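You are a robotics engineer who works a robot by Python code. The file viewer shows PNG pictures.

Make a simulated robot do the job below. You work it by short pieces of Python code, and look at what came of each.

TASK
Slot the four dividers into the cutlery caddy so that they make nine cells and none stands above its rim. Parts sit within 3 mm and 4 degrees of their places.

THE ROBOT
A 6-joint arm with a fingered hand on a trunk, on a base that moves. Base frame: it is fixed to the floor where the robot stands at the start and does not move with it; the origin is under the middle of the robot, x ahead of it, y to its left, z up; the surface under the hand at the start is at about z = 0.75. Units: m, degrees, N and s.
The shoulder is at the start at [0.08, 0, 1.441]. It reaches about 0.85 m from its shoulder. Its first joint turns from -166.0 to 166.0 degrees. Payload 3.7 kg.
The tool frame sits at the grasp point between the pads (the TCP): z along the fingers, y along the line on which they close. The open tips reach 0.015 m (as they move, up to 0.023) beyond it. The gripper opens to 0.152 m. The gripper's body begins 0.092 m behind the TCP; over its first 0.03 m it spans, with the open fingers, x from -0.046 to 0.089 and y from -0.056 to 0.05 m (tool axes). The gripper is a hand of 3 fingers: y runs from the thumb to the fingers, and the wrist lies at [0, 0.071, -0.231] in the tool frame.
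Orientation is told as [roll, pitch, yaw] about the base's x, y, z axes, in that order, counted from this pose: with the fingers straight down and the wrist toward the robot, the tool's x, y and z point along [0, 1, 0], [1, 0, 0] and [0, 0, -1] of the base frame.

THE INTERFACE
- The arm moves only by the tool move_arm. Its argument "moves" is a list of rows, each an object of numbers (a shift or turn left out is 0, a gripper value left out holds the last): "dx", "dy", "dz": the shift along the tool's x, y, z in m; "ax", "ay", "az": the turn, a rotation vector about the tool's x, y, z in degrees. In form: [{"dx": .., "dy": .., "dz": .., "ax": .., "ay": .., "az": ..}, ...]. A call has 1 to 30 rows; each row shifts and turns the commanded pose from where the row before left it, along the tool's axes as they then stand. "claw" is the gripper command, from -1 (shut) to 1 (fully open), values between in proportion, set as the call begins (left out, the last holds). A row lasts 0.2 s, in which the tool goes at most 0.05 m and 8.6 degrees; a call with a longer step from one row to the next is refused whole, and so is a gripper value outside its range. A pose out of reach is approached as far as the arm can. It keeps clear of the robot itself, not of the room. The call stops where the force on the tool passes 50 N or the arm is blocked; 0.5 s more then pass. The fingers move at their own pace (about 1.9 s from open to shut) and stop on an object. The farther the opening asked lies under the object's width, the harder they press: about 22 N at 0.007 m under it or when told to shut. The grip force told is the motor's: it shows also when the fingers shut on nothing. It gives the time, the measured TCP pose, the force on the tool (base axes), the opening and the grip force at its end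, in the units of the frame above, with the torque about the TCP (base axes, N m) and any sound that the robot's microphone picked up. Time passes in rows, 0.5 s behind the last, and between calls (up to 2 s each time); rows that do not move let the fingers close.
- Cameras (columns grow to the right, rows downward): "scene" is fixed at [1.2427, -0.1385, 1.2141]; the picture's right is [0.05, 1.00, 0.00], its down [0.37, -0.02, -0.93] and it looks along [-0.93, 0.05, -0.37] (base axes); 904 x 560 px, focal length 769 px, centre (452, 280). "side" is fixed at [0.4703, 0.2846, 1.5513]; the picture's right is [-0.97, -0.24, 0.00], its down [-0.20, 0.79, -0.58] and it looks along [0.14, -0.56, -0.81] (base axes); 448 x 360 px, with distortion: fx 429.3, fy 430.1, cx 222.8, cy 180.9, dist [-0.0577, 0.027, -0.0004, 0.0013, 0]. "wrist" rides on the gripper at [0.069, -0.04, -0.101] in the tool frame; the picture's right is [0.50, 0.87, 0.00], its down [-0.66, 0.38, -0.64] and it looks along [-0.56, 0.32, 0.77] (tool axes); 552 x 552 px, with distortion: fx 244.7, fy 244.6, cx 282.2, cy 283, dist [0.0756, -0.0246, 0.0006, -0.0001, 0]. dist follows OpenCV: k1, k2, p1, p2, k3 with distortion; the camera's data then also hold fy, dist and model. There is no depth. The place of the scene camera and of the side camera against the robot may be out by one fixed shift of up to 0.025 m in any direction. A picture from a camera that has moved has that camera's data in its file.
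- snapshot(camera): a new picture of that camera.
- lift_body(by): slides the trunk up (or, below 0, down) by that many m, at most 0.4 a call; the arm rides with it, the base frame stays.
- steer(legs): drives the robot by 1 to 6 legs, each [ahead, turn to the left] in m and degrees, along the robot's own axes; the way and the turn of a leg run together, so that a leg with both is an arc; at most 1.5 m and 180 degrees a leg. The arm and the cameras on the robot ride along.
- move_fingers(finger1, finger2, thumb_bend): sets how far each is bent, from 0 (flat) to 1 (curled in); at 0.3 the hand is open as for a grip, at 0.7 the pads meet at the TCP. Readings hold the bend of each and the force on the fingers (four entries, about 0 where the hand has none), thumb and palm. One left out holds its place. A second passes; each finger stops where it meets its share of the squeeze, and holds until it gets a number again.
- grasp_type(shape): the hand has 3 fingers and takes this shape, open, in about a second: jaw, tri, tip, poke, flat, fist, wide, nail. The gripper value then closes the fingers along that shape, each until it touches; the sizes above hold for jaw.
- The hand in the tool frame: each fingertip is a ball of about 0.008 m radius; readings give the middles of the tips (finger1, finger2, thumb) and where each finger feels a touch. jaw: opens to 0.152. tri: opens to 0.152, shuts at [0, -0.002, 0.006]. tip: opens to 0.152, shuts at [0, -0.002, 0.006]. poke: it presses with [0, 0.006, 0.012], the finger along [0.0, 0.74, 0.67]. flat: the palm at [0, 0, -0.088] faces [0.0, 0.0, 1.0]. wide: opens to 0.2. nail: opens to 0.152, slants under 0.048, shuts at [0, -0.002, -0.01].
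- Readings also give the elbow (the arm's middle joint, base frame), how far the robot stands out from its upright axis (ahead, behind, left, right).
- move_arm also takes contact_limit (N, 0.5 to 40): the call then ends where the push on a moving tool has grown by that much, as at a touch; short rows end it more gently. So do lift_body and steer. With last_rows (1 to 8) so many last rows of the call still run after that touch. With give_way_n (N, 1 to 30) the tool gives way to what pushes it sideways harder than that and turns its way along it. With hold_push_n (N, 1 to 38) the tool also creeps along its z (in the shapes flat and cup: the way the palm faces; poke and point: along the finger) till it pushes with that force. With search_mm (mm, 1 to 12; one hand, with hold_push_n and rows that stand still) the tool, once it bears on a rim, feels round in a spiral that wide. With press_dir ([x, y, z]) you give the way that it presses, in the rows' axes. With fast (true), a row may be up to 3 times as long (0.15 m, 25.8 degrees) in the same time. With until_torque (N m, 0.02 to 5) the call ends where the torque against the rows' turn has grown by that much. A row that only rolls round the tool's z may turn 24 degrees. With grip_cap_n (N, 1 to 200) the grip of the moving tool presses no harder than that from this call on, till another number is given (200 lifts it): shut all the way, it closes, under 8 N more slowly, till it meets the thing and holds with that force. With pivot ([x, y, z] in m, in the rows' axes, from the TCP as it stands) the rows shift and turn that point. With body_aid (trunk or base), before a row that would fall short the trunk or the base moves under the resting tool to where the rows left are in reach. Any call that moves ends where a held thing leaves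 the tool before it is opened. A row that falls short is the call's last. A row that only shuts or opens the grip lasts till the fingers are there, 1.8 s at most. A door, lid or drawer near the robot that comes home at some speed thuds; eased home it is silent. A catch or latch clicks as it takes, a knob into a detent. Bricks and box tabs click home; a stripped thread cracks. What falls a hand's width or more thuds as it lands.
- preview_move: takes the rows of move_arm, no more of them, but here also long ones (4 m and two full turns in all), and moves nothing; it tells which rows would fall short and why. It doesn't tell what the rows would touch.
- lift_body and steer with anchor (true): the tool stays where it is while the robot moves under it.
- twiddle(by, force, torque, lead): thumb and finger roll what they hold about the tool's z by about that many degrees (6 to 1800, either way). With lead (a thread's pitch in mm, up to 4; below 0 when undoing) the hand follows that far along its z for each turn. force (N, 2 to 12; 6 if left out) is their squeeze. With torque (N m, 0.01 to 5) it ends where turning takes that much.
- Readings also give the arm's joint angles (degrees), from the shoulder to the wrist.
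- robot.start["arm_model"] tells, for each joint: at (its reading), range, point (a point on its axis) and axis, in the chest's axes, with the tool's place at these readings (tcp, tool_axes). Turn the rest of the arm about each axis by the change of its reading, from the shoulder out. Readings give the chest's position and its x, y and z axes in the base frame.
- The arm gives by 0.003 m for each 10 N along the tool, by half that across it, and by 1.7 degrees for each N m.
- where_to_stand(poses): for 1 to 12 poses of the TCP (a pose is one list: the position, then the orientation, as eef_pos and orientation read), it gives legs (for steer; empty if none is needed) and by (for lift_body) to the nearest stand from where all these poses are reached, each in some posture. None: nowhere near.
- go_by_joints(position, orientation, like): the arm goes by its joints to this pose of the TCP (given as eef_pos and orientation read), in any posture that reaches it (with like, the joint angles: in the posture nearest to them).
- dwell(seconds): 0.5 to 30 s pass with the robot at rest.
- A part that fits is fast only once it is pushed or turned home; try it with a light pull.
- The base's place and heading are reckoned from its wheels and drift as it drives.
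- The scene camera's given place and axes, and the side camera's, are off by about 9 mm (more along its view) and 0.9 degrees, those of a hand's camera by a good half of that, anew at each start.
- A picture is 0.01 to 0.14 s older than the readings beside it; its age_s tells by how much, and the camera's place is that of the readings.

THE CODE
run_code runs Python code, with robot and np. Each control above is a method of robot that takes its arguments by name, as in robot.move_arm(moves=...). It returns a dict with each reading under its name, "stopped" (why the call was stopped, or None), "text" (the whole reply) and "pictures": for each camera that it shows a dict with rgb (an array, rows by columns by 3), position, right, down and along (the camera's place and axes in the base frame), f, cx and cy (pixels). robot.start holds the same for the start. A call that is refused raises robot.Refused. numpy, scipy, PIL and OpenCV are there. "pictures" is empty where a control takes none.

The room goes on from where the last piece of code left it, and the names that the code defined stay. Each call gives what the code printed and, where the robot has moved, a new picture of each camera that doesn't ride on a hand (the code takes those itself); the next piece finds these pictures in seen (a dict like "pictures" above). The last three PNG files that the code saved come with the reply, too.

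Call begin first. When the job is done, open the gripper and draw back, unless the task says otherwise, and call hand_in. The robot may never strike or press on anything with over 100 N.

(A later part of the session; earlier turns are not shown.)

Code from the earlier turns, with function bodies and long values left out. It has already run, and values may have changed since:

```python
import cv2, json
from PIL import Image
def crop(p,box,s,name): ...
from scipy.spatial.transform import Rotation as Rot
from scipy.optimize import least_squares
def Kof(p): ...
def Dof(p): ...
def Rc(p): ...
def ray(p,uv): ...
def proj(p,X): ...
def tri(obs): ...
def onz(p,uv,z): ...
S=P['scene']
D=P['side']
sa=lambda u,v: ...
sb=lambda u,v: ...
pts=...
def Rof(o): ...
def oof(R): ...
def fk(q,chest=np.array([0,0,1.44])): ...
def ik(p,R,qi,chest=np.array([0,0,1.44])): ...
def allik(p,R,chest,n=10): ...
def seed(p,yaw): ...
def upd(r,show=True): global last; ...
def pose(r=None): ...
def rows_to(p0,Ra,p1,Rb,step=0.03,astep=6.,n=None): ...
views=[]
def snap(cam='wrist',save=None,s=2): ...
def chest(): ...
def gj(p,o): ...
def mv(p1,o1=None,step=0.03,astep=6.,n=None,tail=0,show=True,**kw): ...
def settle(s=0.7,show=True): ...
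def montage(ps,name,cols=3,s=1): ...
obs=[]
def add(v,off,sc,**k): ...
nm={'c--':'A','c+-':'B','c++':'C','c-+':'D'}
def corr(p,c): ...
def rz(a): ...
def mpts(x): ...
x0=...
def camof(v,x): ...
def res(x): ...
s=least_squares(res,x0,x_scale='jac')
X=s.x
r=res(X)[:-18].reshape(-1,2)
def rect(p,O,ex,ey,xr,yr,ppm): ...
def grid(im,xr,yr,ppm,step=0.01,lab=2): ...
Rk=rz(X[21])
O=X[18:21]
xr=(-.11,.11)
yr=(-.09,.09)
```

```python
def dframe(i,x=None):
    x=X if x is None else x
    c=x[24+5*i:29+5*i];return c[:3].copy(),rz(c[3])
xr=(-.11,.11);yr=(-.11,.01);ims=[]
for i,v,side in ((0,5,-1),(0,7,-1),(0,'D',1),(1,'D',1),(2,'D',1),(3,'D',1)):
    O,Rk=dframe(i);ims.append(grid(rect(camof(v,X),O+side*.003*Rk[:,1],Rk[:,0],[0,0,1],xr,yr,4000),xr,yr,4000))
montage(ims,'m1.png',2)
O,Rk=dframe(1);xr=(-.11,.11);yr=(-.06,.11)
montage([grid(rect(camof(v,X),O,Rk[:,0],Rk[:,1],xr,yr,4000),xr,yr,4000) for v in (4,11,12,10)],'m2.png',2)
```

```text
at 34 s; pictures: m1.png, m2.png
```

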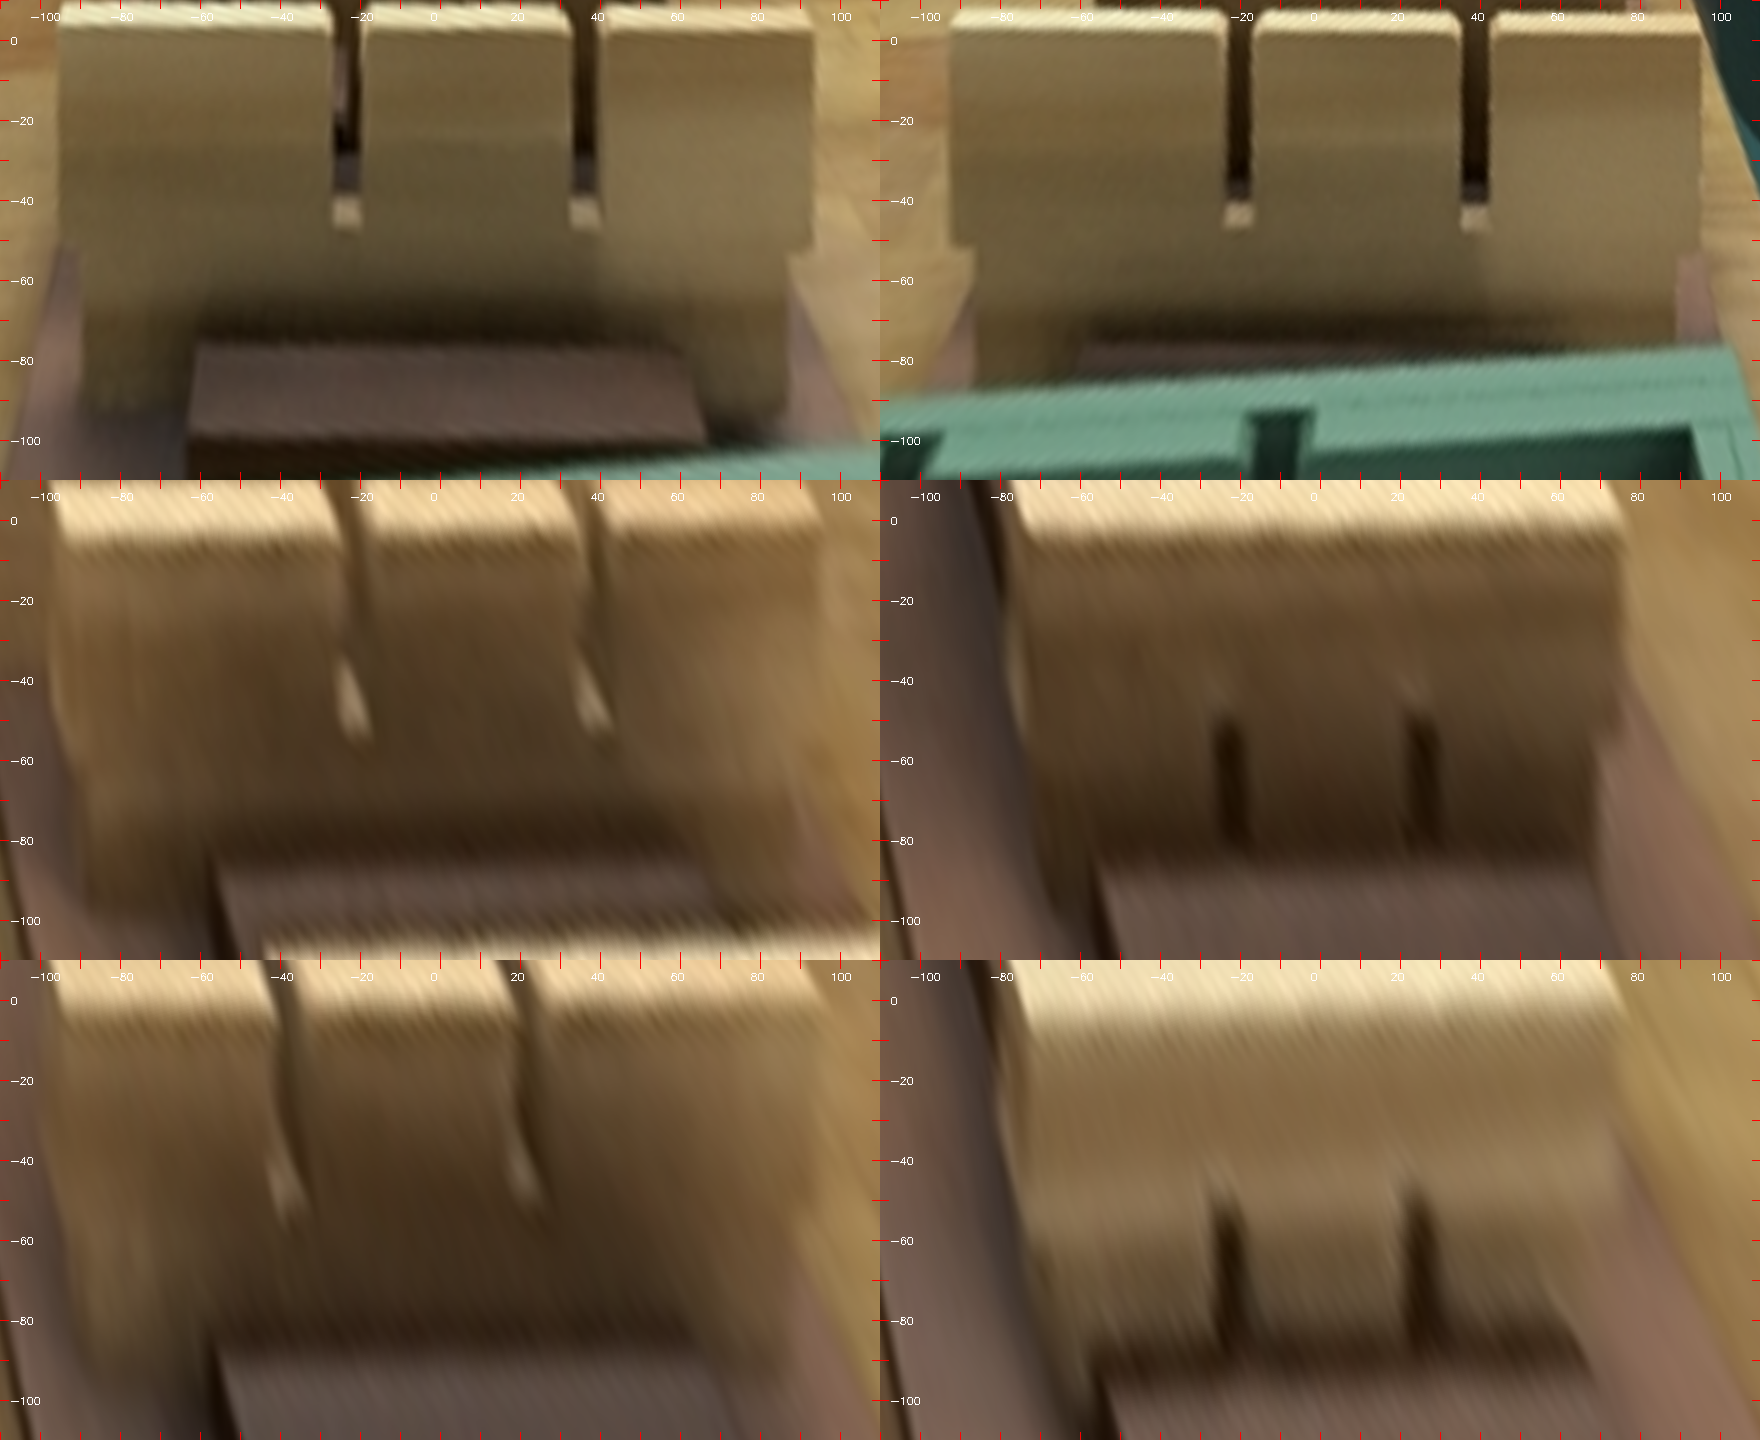

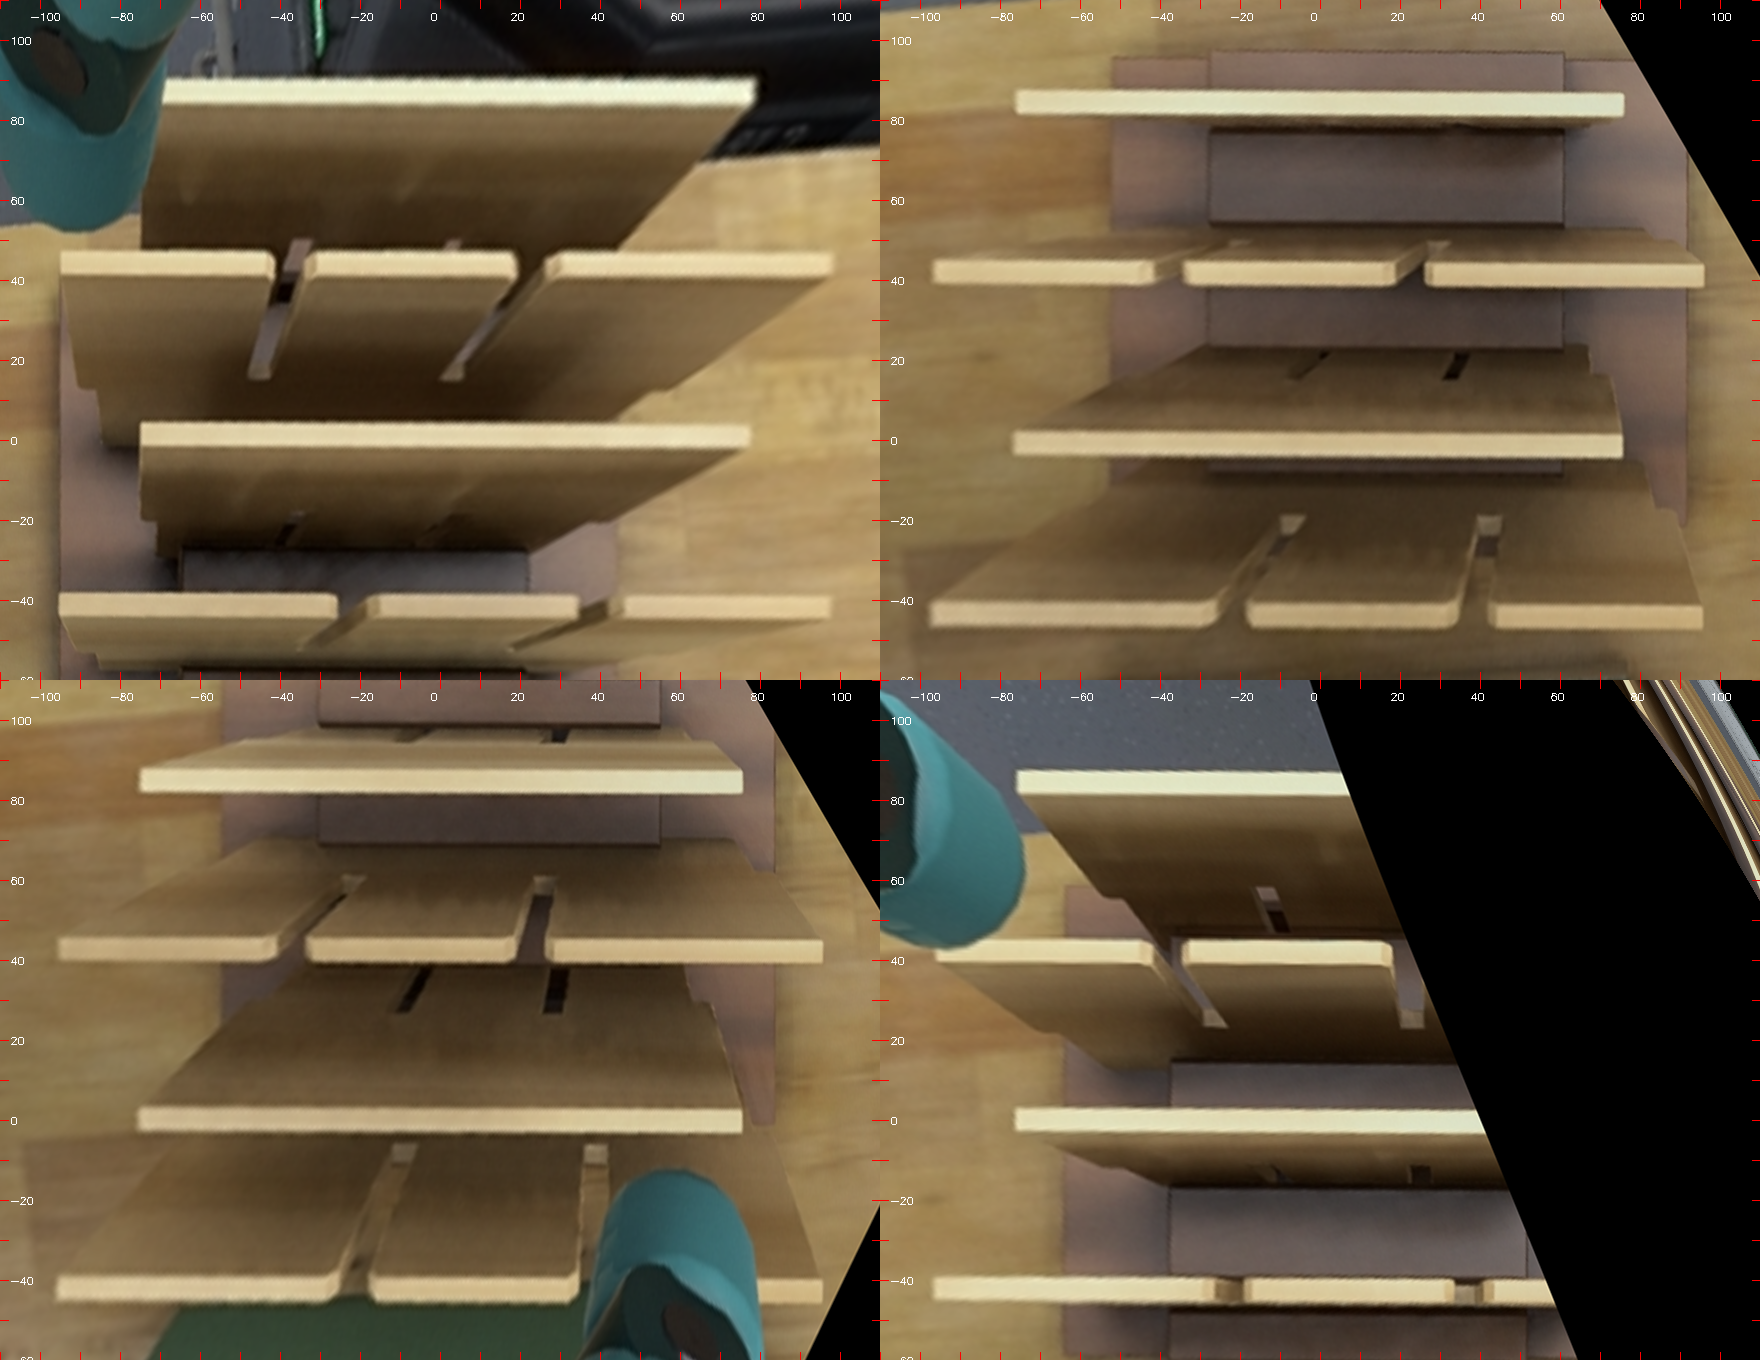

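```python
from scipy.ndimage import map_coordinates, gaussian_filter
def seg(a,b,step=0.004,m=0.002):
    a=np.array(a,float);b=np.array(b,float);L=np.linalg.norm(b-a);n=max(2,int((L-2*m)/step)+1)
    t=np.linspace(m/L,1-m/L,n);return a+t[:,None]*(b-a),np.tile((b-a)/L,(n,1))
def cat(l): return np.vstack([a for a,b in l]),np.vstack([b for a,b in l])
def lin(p):
    if 'lin' not in p: p['lin']=gaussian_filter(p['rgb'].astype(float),(0.5,0.5,0))
    return p['lin']
def find_edges(p,img,Pw,Tw,w=3.,thr=8,mask=None):
    u=proj(p,Pw);t=proj(p,Pw+Tw*1e-4)-u;t/=np.linalg.norm(t,axis=1)[:,None];n=np.stack([-t[:,1],t[:,0]],1)
    ss=np.arange(-w-1,w+1.01,.25);H,W=img.shape[:2]
    prof=0
    for k in (-1,0,1):
        q=u[:,None,:]+ss[None,:,None]*n[:,None,:]+k*t[:,None,:]
        prof=prof+np.stack([map_coordinates(img[...,c],[q[...,1],q[...,0]],order=1,mode='nearest') for c in range(3)],-1)/3
    g=np.linalg.norm(prof[:,4:]-prof[:,:-4],axis=2)/np.sqrt(3);sg=ss[2:-2]
    k=np.argmax(g*np.exp(-.5*(sg/(w*.9))**2),1);off=np.zeros(len(u));ok=np.zeros(len(u),bool)
    for i,kk in enumerate(k):
        while 0<kk<len(sg)-1 and max(g[i,kk-1],g[i,kk+1])>g[i,kk]: kk=kk-1 if g[i,kk-1]>g[i,kk+1] else kk+1
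        if kk<2 or kk>len(sg)-3 or g[i,kk]<thr: continue
        a,b=max(0,kk-4),min(len(sg),kk+5);ww=np.clip(g[i,a:b]-.6*g[i,kk],0,None);off[i]=(ww*sg[a:b]).sum()/ww.sum();ok[i]=True
    z=(Pw-p['position'])@np.array(p['along']);c=(Pw-p['position'])@Rc(p)
    ok&=(u[:,0]>4)&(u[:,0]<W-5)&(u[:,1]>4)&(u[:,1]<H-5)&(z>.02)&(np.hypot(c[:,0],c[:,1])<1.7*z)
    if mask is not None:
        ok&=~mask[np.clip(u[:,1].astype(int),0,H-1),np.clip(u[:,0].astype(int),0,W-1)]
    return u+off[:,None]*n,n,ok
mo=np.zeros((552,552),np.uint8)
cv2.fillPoly(mo,[np.array([(0,235),(40,170),(75,145),(125,150),(142,185),(120,230),(112,300),(160,460),(165,552),(0,552)]),np.array([(552,170),(500,145),(455,155),(440,190),(480,290),(440,470),(440,552),(552,552)]),np.array([(268,342),(306,342),(325,552),(255,552)])],1);mo=mo>0
GX=(-.0375,.0225);GY=(-.024,.024)
def caddy_edges(L,W,l,w,gx=GX,gy=GY,gw=.011):
    e=[]
    for s in (-1,1):
        e+=[seg((-L/2,s*W/2,0),(L/2,s*W/2,0),.006),seg((s*L/2,-W/2,0),(s*L/2,W/2,0),.006)]
        for a,b in ((-.09,gx[0]-.007),(gx[0]+.007,gx[1]-.007),(gx[1]+.007,.09)): 
            P_,T_=seg((a,0,0),(b,0,0));P_[:,1]=s*w/2;e.append((P_,T_))
        for a,b in ((-.07,gy[0]-.007),(gy[0]+.007,gy[1]-.007),(gy[1]+.007,.07)):
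            P_,T_=seg((0,a,0),(0,b,0));P_[:,0]=s*l/2;e.append((P_,T_))
    return cat(e)
CP,CT=caddy_edges(.202,.162,.18,.14)
isout=(np.abs(CP[:,0])>.1)|(np.abs(CP[:,1])>.08)
def cadP(d): # d: L,W,l,w
    Q=CP.copy()
    Q[isout]*= [d[0]/.202,d[1]/.162,1];Q[~isout]*=[d[2]/.18,d[3]/.14,1];return Q
def top_edges(i):
    L=.19 if i%2==0 else .15
    sl={0:(-.0225,.0375),2:(-.0375,.0225)}.get(i)
    parts=[(-L/2,L/2)] if sl is None else [(-L/2,sl[0]-.006),(sl[0]+.006,sl[1]-.006),(sl[1]+.006,L/2)]
    e=[seg((a,s*.003,0),(b,s*.003,0),.007) for a,b in parts for s in (-1,1)]
    for s in (-1,1): e+=[seg((s*L/2,-.003,0),(s*L/2,.003,0),.001,.002)]
    return cat(e)
TE=[top_edges(i) for i in range(4)]
VI=list(range(13))+['S','D']
# params: hand-eye 6, per-cam 6 each, caddy 4+4, dividers 4x(4) , len long, len short, thick
def unpack(y):
    he=y[:6];pc=y[6:96].reshape(15,6);cad=y[96:104];dv=y[104:120].reshape(4,4);return he,pc,cad,dv,y[120:123]
def world(y):
    he,pc,cad,dv,dim=unpack(y)
    Ps=[cadP(cad[4:])@rz(cad[3]).T+cad[:3]];Ts=[CT@rz(cad[3]).T]
    for i in range(4):
        sc=[dim[0]/.19 if i%2==0 else dim[1]/.15,dim[2]/.006,1]
        Ps.append((TE[i][0]*sc)@rz(dv[i,3]).T+dv[i,:3]);Ts.append(TE[i][1]@rz(dv[i,3]).T)
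    return np.vstack(Ps),np.vstack(Ts)
def cam2(j,y):
    he,pc,*_=unpack(y);v=VI[j]
    return corr(S if v=='S' else D,pc[j]) if j>=13 else corr(corr(views[v],he),pc[j])
Y=np.r_[X[:6],np.zeros(78),X[6:18],X[18:22],.202,.162,.18,.14,X[24:].reshape(4,5)[:,:4].ravel(),.19,.15,.006]
Y[[106,110,114,118]]+=.001
nC=len(CP)
for it,w in enumerate((3.5,2.5,2,2)):
    Pw,Tw=world(Y);M=[]
    for j,v in enumerate(VI):
        src=S if v=='S' else D if v=='D' else views[v]
        e,n,ok=find_edges(cam2(j,Y),lin(src),Pw,Tw,w,mask=mo if j<13 else None)
        if v in (0,1,2,5,6,7,8): ok[nC:]=False
        M.append((e[ok],n[ok],ok))
    def res2(y):
        Pw,_=world(y);r=[((proj(cam2(j,y),Pw[ok])-e)*n).sum(1)/.5 for j,(e,n,ok) in enumerate(M)]
        r=np.concatenate(r);r=np.sign(r)*np.sqrt(np.log1p(r*r))*.5
        he,pc,*_=unpack(y)
        return np.r_[r,he/[.005,.005,.005,.01,.01,.01],(pc[:13]/[.0008,.0008,.0008,.002,.002,.002]).ravel(),(pc[13:]/.02).ravel()]
    Y=least_squares(res2,Y,x_scale='jac',max_nfev=12).x
he,pc,cad,dv,dim=unpack(Y);print(he,cad,dv,dim,sep='\n');print(np.round(pc*1000,1))
Pw,_=world(Y)
print([(int(ok.sum()),round(float(np.median(np.abs(((proj(cam2(j,Y),Pw[ok])-e)*n).sum(1)))),2)) for j,(e,n,ok) in enumerate(M)])
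```

```text
[-0.0031  0.0007  0.0012 -0.0088 -0.0032 -0.0043]
[ 0.623  -0.208   0.8652 -8.6242  0.2019  0.1619  0.1802  0.1402]
[[  0.669   -0.0517   0.8618 -12.3488]
 [  0.678   -0.0106   0.8619 -12.3472]
 [  0.687    0.0305   0.8618 -12.3383]
 [  0.6959   0.0715   0.8619 -12.3215]]
[0.1899 0.15   0.0059]
[[  0.5  -0.2   0.2  -0.2   0.5   0.5]
 [  0.2   0.2  -0.1  -0.3   0.7  -0. ]
 [ -0.    0.1  -0.8  -0.1  -0.2  -0.7]
 [ -0.6  -0.3   0.2   0.6   0.2  -1. ]
 [  0.    0.    0.6   0.8  -0.3  -0.6]
 [ -0.6  -0.4   0.9  -0.4  -1.5   0.8]
 [  0.8   0.3  -0.3  -0.4   1.2   0.5]
 [  0.9   0.3  -0.3  -0.3   0.7   1.4]
 [ -0.2  -0.3   0.6   0.4  -0.2   0.3]
 [ -0.3  -0.3  -0.3   0.4  -0.5  -0.5]
 [ -0.5  -0.1  -0.7   0.6  -0.3  -1. ]
 [ -0.5  -0.3   0.7  -0.4   0.1  -0.7]
 [  0.3   0.9  -0.5  -1.   -0.5   0.8]
 [-15.5  -4.  -12.5  -2.1   2.8   4.2]
 [  8.9  -6.5   8.   -5.2   1.3  -3.4]]
[(130, 0.11), (228, 0.12), (234, 0.12), (335, 0.13), (256, 0.07), (232, 0.12), (243, 0.09), (229, 0.11), (173, 0.14), (272, 0.11), (293, 0.09), (317, 0.06), (262, 0.08), (448, 0.1), (434, 0.06)]
at 34 s; pictures: none, as the robot has not moved
```

```python
HE=he.copy();SC=pc[13].copy();DC=pc[14].copy();CAD=cad[:4].copy();DV=dv.copy()
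mv([0.669,-0.0517,0.95],[0,0,-102.34],claw=-0.65,tail=6); r=settle()
print(r['fingertips'],r['bend'])
w=snap(save='w.png');sc=snap('scene');crop(sc,(420,150,720,450),4,'m1.png')
```

```text
t 36.8 stop None p [0.6677, -0.0508, 0.9517] o [-0.1, -0.5, -102.4] F [0.2, 0.0, -0.8] T [0.01, -0.01, 0.01] w 0.0297 gf 10.0 q [14.4, 32.7, 0.0, 67.0, 40.1, -98.7, 94.8] chest [0.1097, -0.0009, 1.4409]
t 37.5 stop None p [0.6677, -0.0507, 0.9517] o [-0.1, -0.5, -102.4] F [-0.7, 0.1, -0.4] T [-0.03, 0.0, 0.05] w 0.0266 gf 0.0 q [14.4, 32.7, 0.0, 67.0, 40.1, -98.7, 94.8] chest [0.1098, -0.0008, 1.4409]
[[0.0185, 0.0108, 0.0053], [-0.018, 0.0114, 0.0056], [0.0005, -0.0216, 0.0069]] [0.63, 0.63, 0.63]
at 37 s; pictures: scene, side, w.png, m1.png
```

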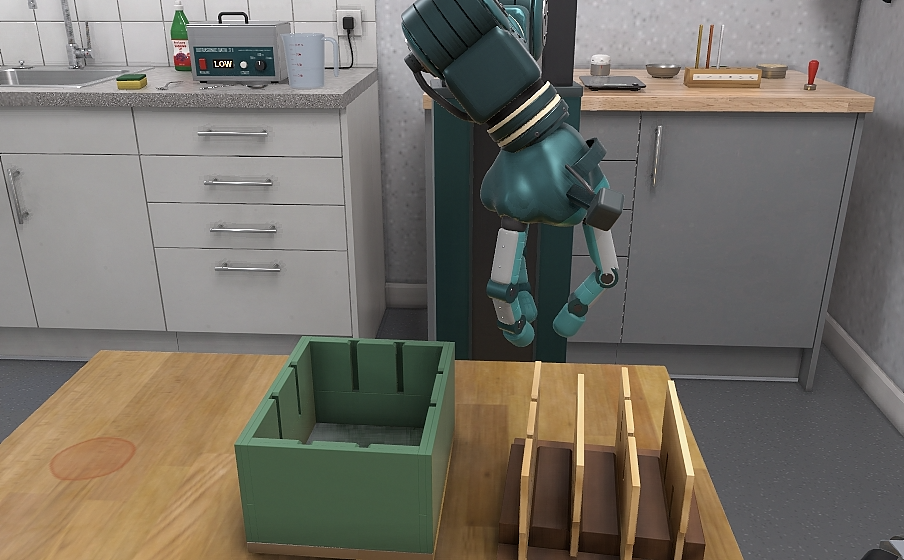

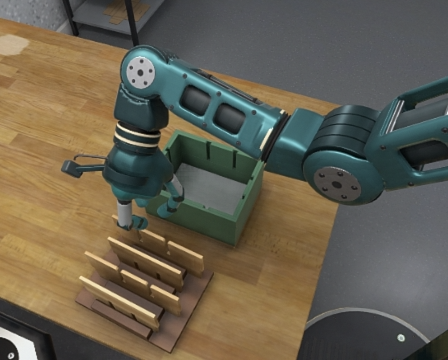

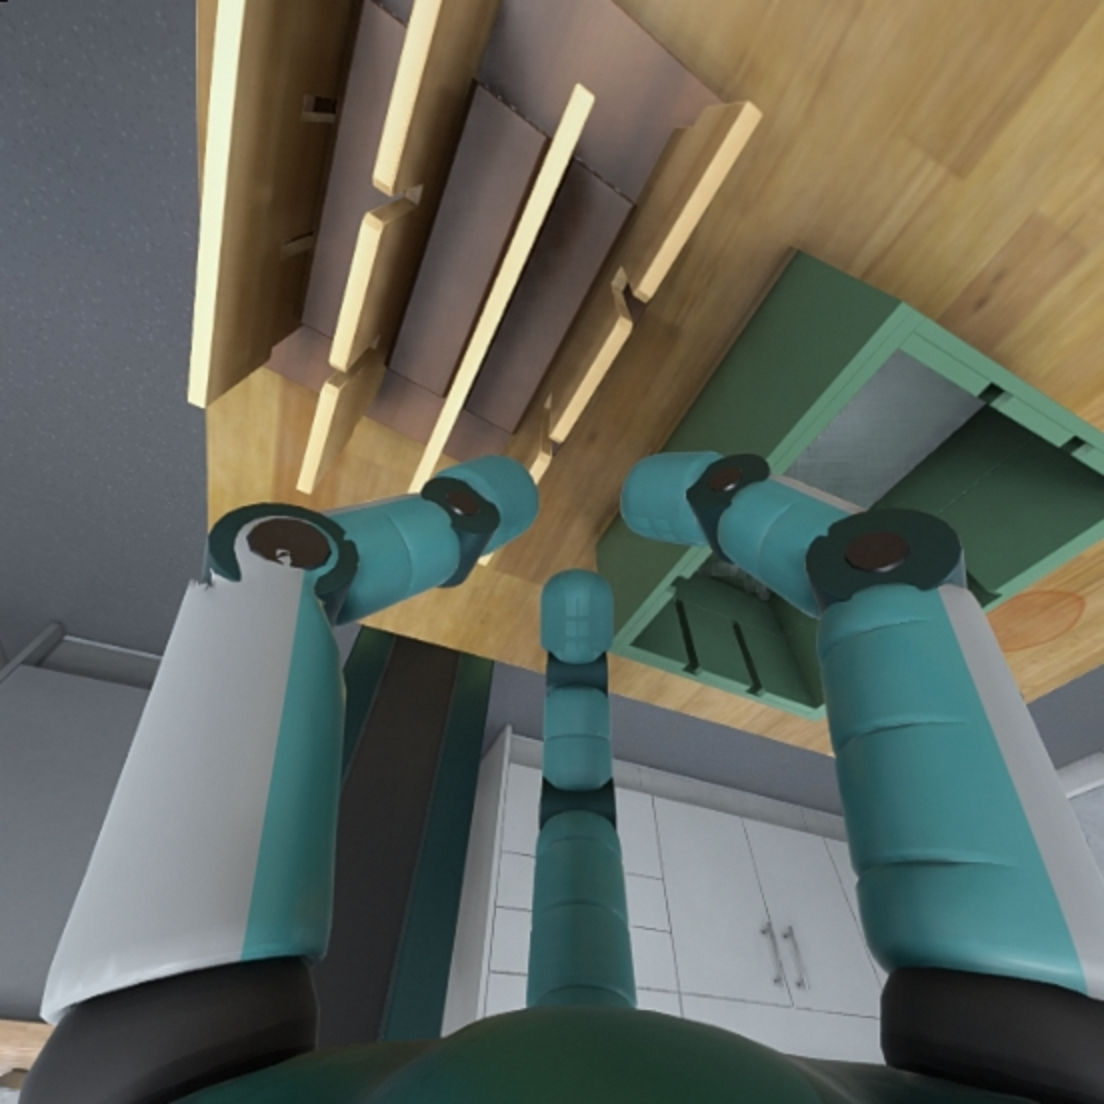

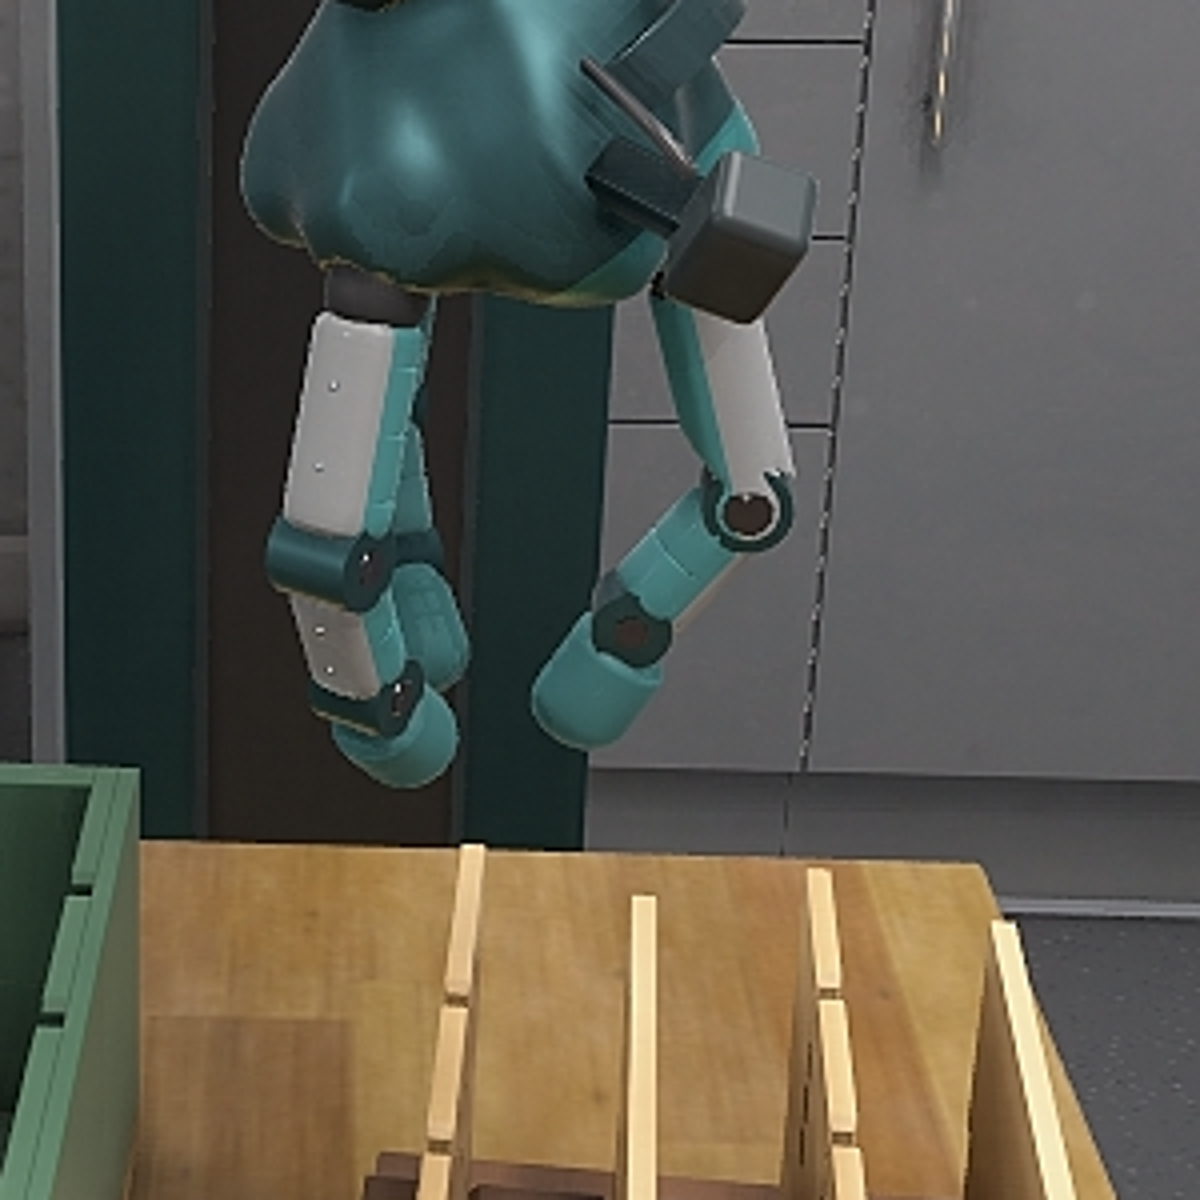

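```python
CP0=np.array([0.0691,-0.0400,-0.1000])
Rs=[Rof(v['ori']).T@Rc(v) for v in views];CR0=Rot.from_matrix(np.array(Rs)).mean().as_matrix()
CP0=np.mean([Rof(v['ori']).T@(v['position']-v['eef']) for v in views],0);print(CP0,CR0)
def tool_from_cam(v):
    R=Rc(v)@CR0.T;return v['position']-R@CP0,R
p,R=tool_from_cam(w);print(p,oof(R))
sc2=corr(sc,SC)
xr=(-.06,.06);yr=(-.025,.075)
a=grid(rect(sc2,p,-R[:,1],-R[:,2],xr,yr,8000),xr,yr,8000,lab=1)
for t in r['fingertips']:
    uv=proj(sc2,p+R@t)[0];o,d=ray(sc2,uv);k=((p-o)@R[:,0])/(d@R[:,0]);q=R.T@(o+k*d-p)
    cv2.circle(a,(int((-q[1]-xr[0])*8000),int((yr[1]+q[2])*8000)),64,(255,255,0),1)
Image.fromarray(a).save('m1.png')
wc=corr(w,HE);im=cv2.resize(w['rgb'][200:360,200:380],None,fx=6,fy=6,interpolation=cv2.INTER_CUBIC)
for t in r['fingertips']:
    Pw=p+R@t;uv=proj(wc,Pw)[0];rr=.008/np.linalg.norm(Pw-wc['position'])*244.7
    cv2.circle(im,(int((uv[0]-200+.5)*6),int((uv[1]-200+.5)*6)),int(rr*6),(255,255,0),1)
Image.fromarray(im).save('m2.png')
```

```text
[ 0.0691 -0.0401 -0.1   ] [[ 0.5    -0.6627 -0.5575]
 [ 0.866   0.3825  0.3221]
 [-0.0002 -0.6439  0.7651]]
[ 0.6686 -0.0511  0.9515] [  -0.1042   -0.4251 -102.4522]
at 37 s; pictures: m1.png, m2.png
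```

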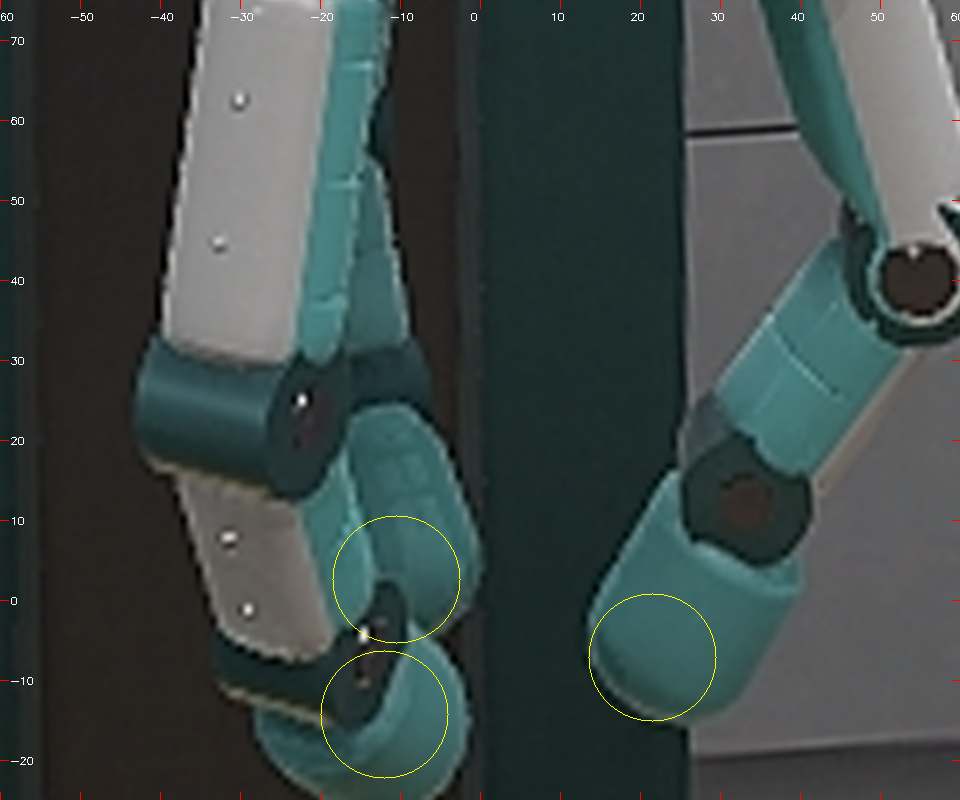

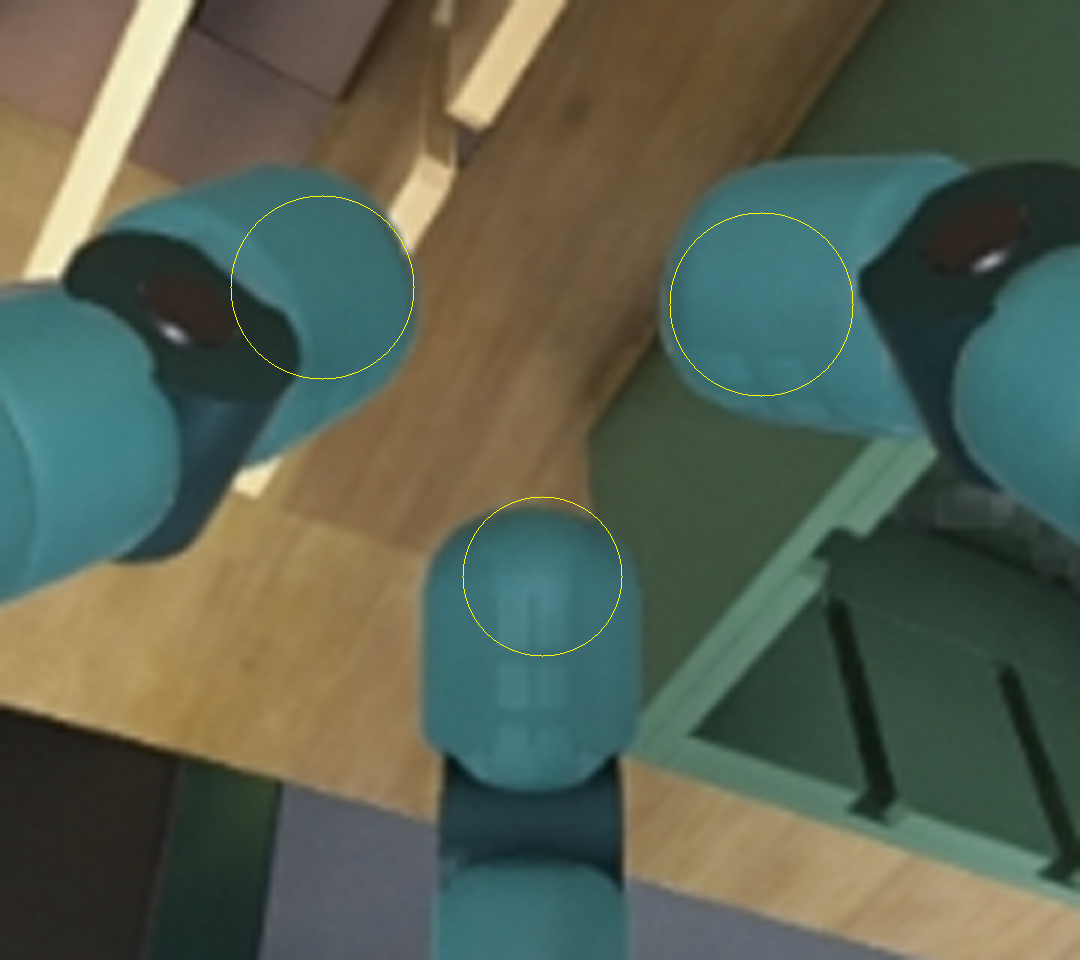

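```python
mc=np.zeros((552,552),np.uint8)
cv2.fillPoly(mc,[np.array([(0,552),(15,500),(90,280),(100,250),(205,232),(245,220),(290,225),(330,218),(390,220),(490,255),(552,420),(552,552),(425,552),(400,320),(320,290),(322,552),(255,552),(262,300),(180,320),(170,552)])],1);mc=mc>0
def cad_model(c=None):
    c=CAD if c is None else c
    return CP@rz(c[3]).T+c[:3],CT@rz(c[3]).T
def rack_model(ids): return cat([(TE[i][0]@rz(DV[i,3]).T+DV[i,:3],TE[i][1]@rz(DV[i,3]).T) for i in ids])
def robust(r,s=.4): r=r/s;return np.sign(r)*np.sqrt(np.log1p(r*r))
def locate(v,model,mask=mc,ws=(4,2.5,2),show=True):
    base=corr(v,HE);c=np.zeros(6);Pw,Tw=model
    for w_ in ws:
        e,n,ok=find_edges(corr(base,c),lin(v),Pw,Tw,w_,mask=mask)
        f=lambda c:np.r_[robust(((proj(corr(base,c),Pw[ok])-e[ok])*n[ok]).sum(1))*.5,c/[.001,.001,.001,.002,.002,.002]]
        c=least_squares(f,c,x_scale=[1e-3]*6).x
    cam=corr(base,c);rr=((proj(cam,Pw[ok])-e[ok])*n[ok]).sum(1)
    Rn=Rc(cam)@Rot.from_rotvec(HE[3:]).as_matrix().T;pn=cam['position']-Rn@HE[:3]
    R=Rn@CR0.T;p=pn-R@CP0
    if show: print('loc',p,np.round(oof(R),2),'n',ok.sum(),'med',round(np.median(np.abs(rr)),2),'corr',np.round(c*1000,1))
    return p,R,cam
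def rel(p0,Ra,p1,Rb,step=0.03,astep=6.,n=None,tail=0,show=True,check=True,**kw):
    rows=rows_to(p0,Ra,np.array(p1,float),Rb,step,astep,n)+[dict(dx=0.)]*tail
    if check:
        pv=robot.preview_move(moves=rows)['text']
        if 'would fall short: row' in pv: raise Exception(pv)
    return upd(robot.move_arm(moves=rows,**kw),show)
def grasp_pose(i,yaw,along=0.,depth=0.007):
    R=Rof([0,0,yaw]);c=DV[i,:3]+rz(DV[i,3])@[along,0,0]
    return c+R@[0,0.0045,depth],R
upd(robot.lift_body(by=-0.05));settle()
gp,gR=grasp_pose(0,DV[0,3]-90,along=.004)
print(gp,oof(gR))
v=snap();p,R,cam=locate(v,cat([cad_model(),rack_model(range(4))]))
tgt=gp+[0,0,.03]
for k in range(3):
    rel(p,R,tgt,gR,claw=-0.69,tail=1);settle(show=False)
    v=snap();p,R,cam=locate(v,cat([cad_model(),rack_model(range(4))]));print('err',(p-tgt)*1000)
crop(v,(0,0,552,552),2,'w.png')
```

```text
t 38.6 stop None p [0.6684, -0.0511, 0.9021] o [-0.1, -0.5, -102.4] F [0.5, 0.1, -0.5] T [-0.01, 0.0, -0.01] w 0.0266 gf 0.1 q [14.4, 32.7, 0.0, 66.9, 40.1, -98.7, 94.7] chest [0.1115, -0.0003, 1.3907]
t 39.3 stop None p [0.6682, -0.0511, 0.9017] o [-0.1, -0.5, -102.4] F [0.7, -0.4, -0.1] T [0.01, -0.03, 0.0] w 0.0266 gf 0.0 q [14.4, 32.7, 0.0, 66.9, 40.1, -98.7, 94.7] chest [0.1116, -0.0003, 1.3907]
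[ 0.672  -0.0569  0.8548] [   0.        0.     -102.3488]
loc [ 0.6683 -0.0509  0.9011] [  -0.09   -0.34 -102.43] n 220 med 0.13 corr [0.6 0.1 0.6 0.5 0.1 0.2]
t 40.2 stop None p [0.6703, -0.0583, 0.8857] o [0.4, 0.2, -102.4] F [-0.6, 0.1, -0.3] T [0.0, -0.03, -0.01] w 0.0228 gf 0.1 q [15.3, 33.4, 0.0, 62.0, 40.4, -95.7, 91.1] chest [0.1115, -0.0001, 1.3907]
loc [ 0.6716 -0.0571  0.8851] [   0.33    0.24 -102.42] n 200 med 0.14 corr [ 0.8  1.1 -0.4  1.  -1.1 -0.2]
err [-0.4343 -0.1615  0.3113]
t 41.3 stop None p [0.6727, -0.0582, 0.8842] o [-0.2, 0.2, -102.4] F [-0.1, 0.7, -0.5] T [0.03, 0.01, 0.03] w 0.0228 gf 0.1 q [15.3, 34.0, 0.0, 60.6, 40.2, -95.5, 91.0] chest [0.1117, -0.0003, 1.3907]
loc [ 0.6726 -0.0572  0.884 ] [  -0.18    0.15 -102.42] n 199 med 0.13 corr [ 0.3  0.8  0.   1.3 -0.7  0.7]
err [ 0.609  -0.3053 -0.8086]
t 42.6 stop None p [0.6715, -0.0565, 0.8852] o [0.0, -0.4, -102.4] F [0.0, 0.4, 0.3] T [0.0, 0.02, -0.01] w 0.0228 gf 0.1 q [15.0, 33.6, 0.0, 61.7, 39.8, -95.8, 91.6] chest [0.1116, -0.0001, 1.3907]
loc [ 0.6716 -0.0566  0.8855] [  -0.09   -0.35 -102.41] n 202 med 0.15 corr [-0.4  1.2 -0.3  0.4 -0.5  1.1]
err [-0.3646  0.3254  0.7316]
at 43 s; pictures: scene, side, w.png
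```

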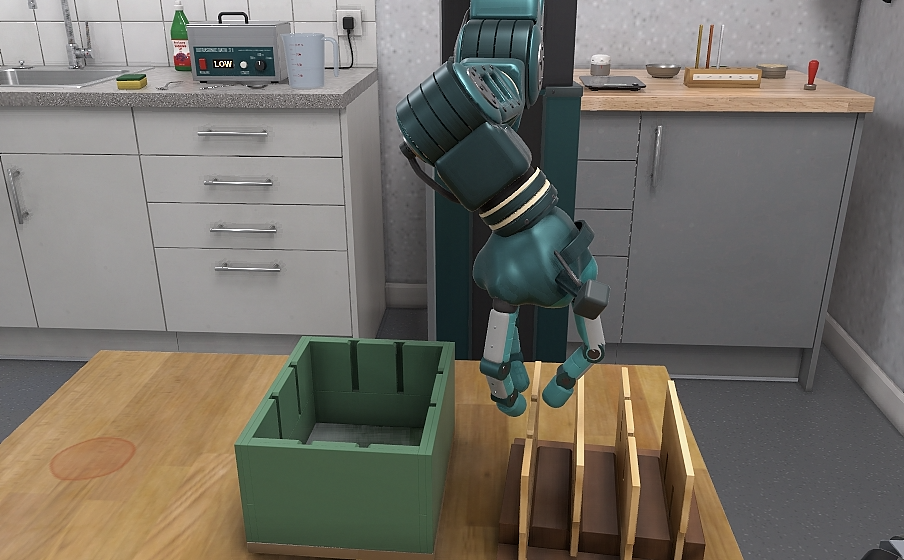

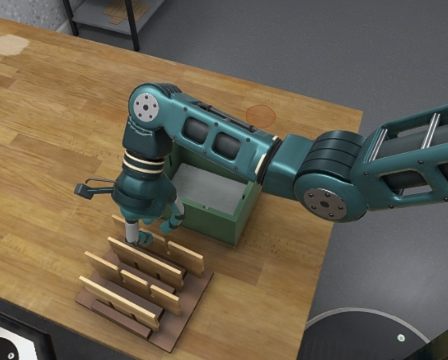

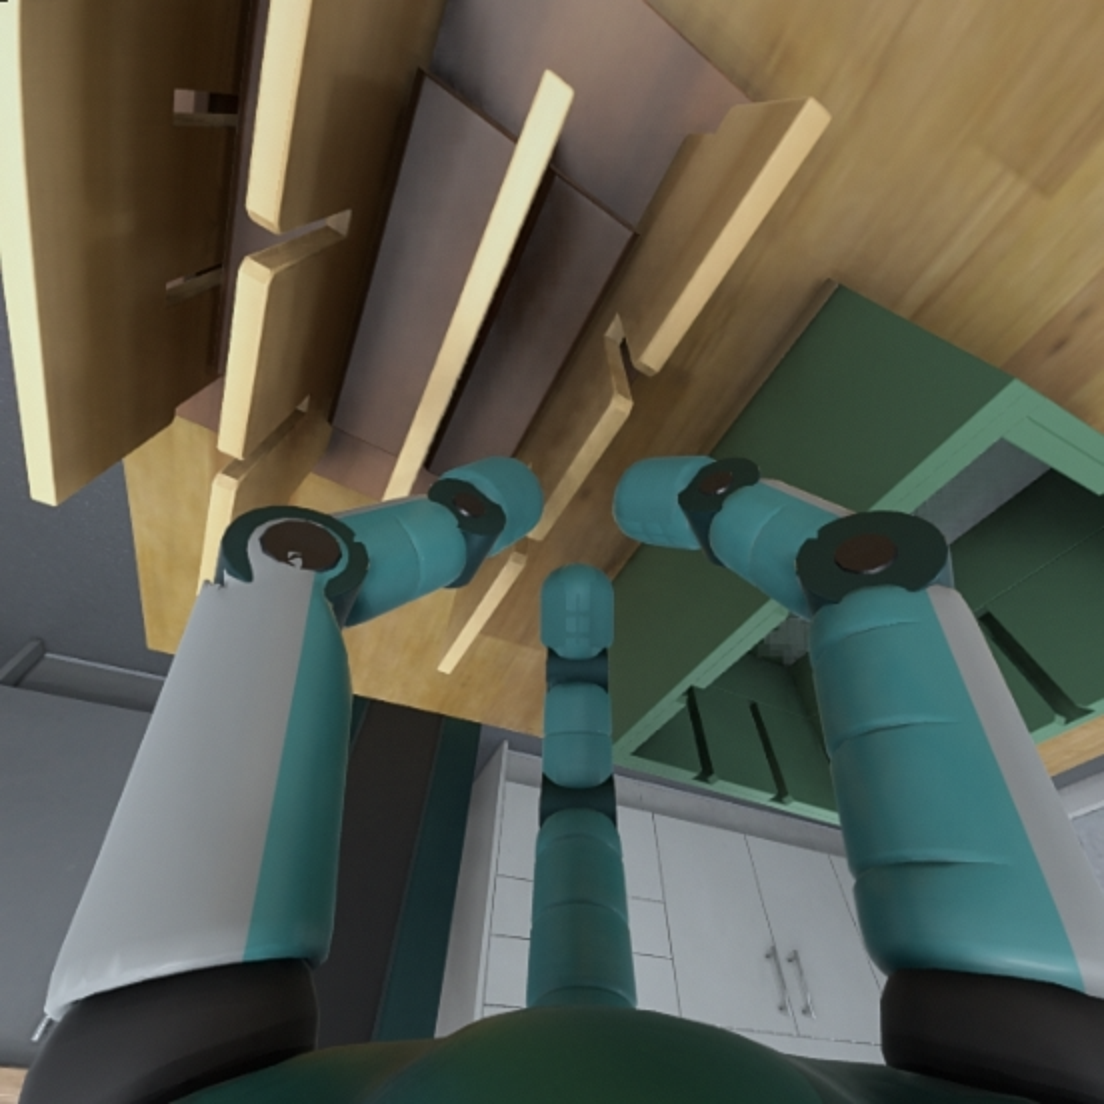

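```python
upd(robot.lift_body(by=float(gp[2]-p[2]),contact_limit=3));r=settle()
print(r['finger forces'],r['fingertips'])
v=snap(save='w.png');p,R,cam=locate(v,cat([cad_model(),rack_model(range(4))]));print('err',(p-gp)*1000)
sc=snap('scene');crop(sc,(450,300,700,520),5,'m1.png')
```

```text
t 45.9 stop None p [0.6721, -0.0585, 0.8552] o [0.0, -0.4, -102.4] F [0.0, 0.0, 0.3] T [0.0, -0.02, -0.04] w 0.0228 gf 0.0 q [15.0, 33.8, 0.0, 61.1, 39.8, -95.5, 91.2] chest [0.1108, -0.0004, 1.3614]
t 46.6 stop None p [0.6722, -0.0585, 0.8552] o [0.0, -0.4, -102.4] F [-0.1, 0.1, 0.1] T [0.0, -0.02, 0.0] w 0.0228 gf 0.0 q [15.0, 33.8, 0.0, 61.1, 39.8, -95.5, 91.2] chest [0.1109, -0.0004, 1.3614]
[0.0, 0.0, 0.1, 0.0, 0.0, 0.1] [[0.0164, 0.011, 0.006], [-0.0167, 0.0097, 0.0062], [-0.0004, -0.0207, 0.0057]]
loc [ 0.6721 -0.0569  0.8547] [  -0.09   -0.33 -102.44] n 161 med 0.15 corr [ 0.3  0.9  1.   0.3 -0.2 -1.5]
err [ 0.1018 -0.029  -0.1384]
at 47 s; pictures: scene, side, w.png, m1.png
```

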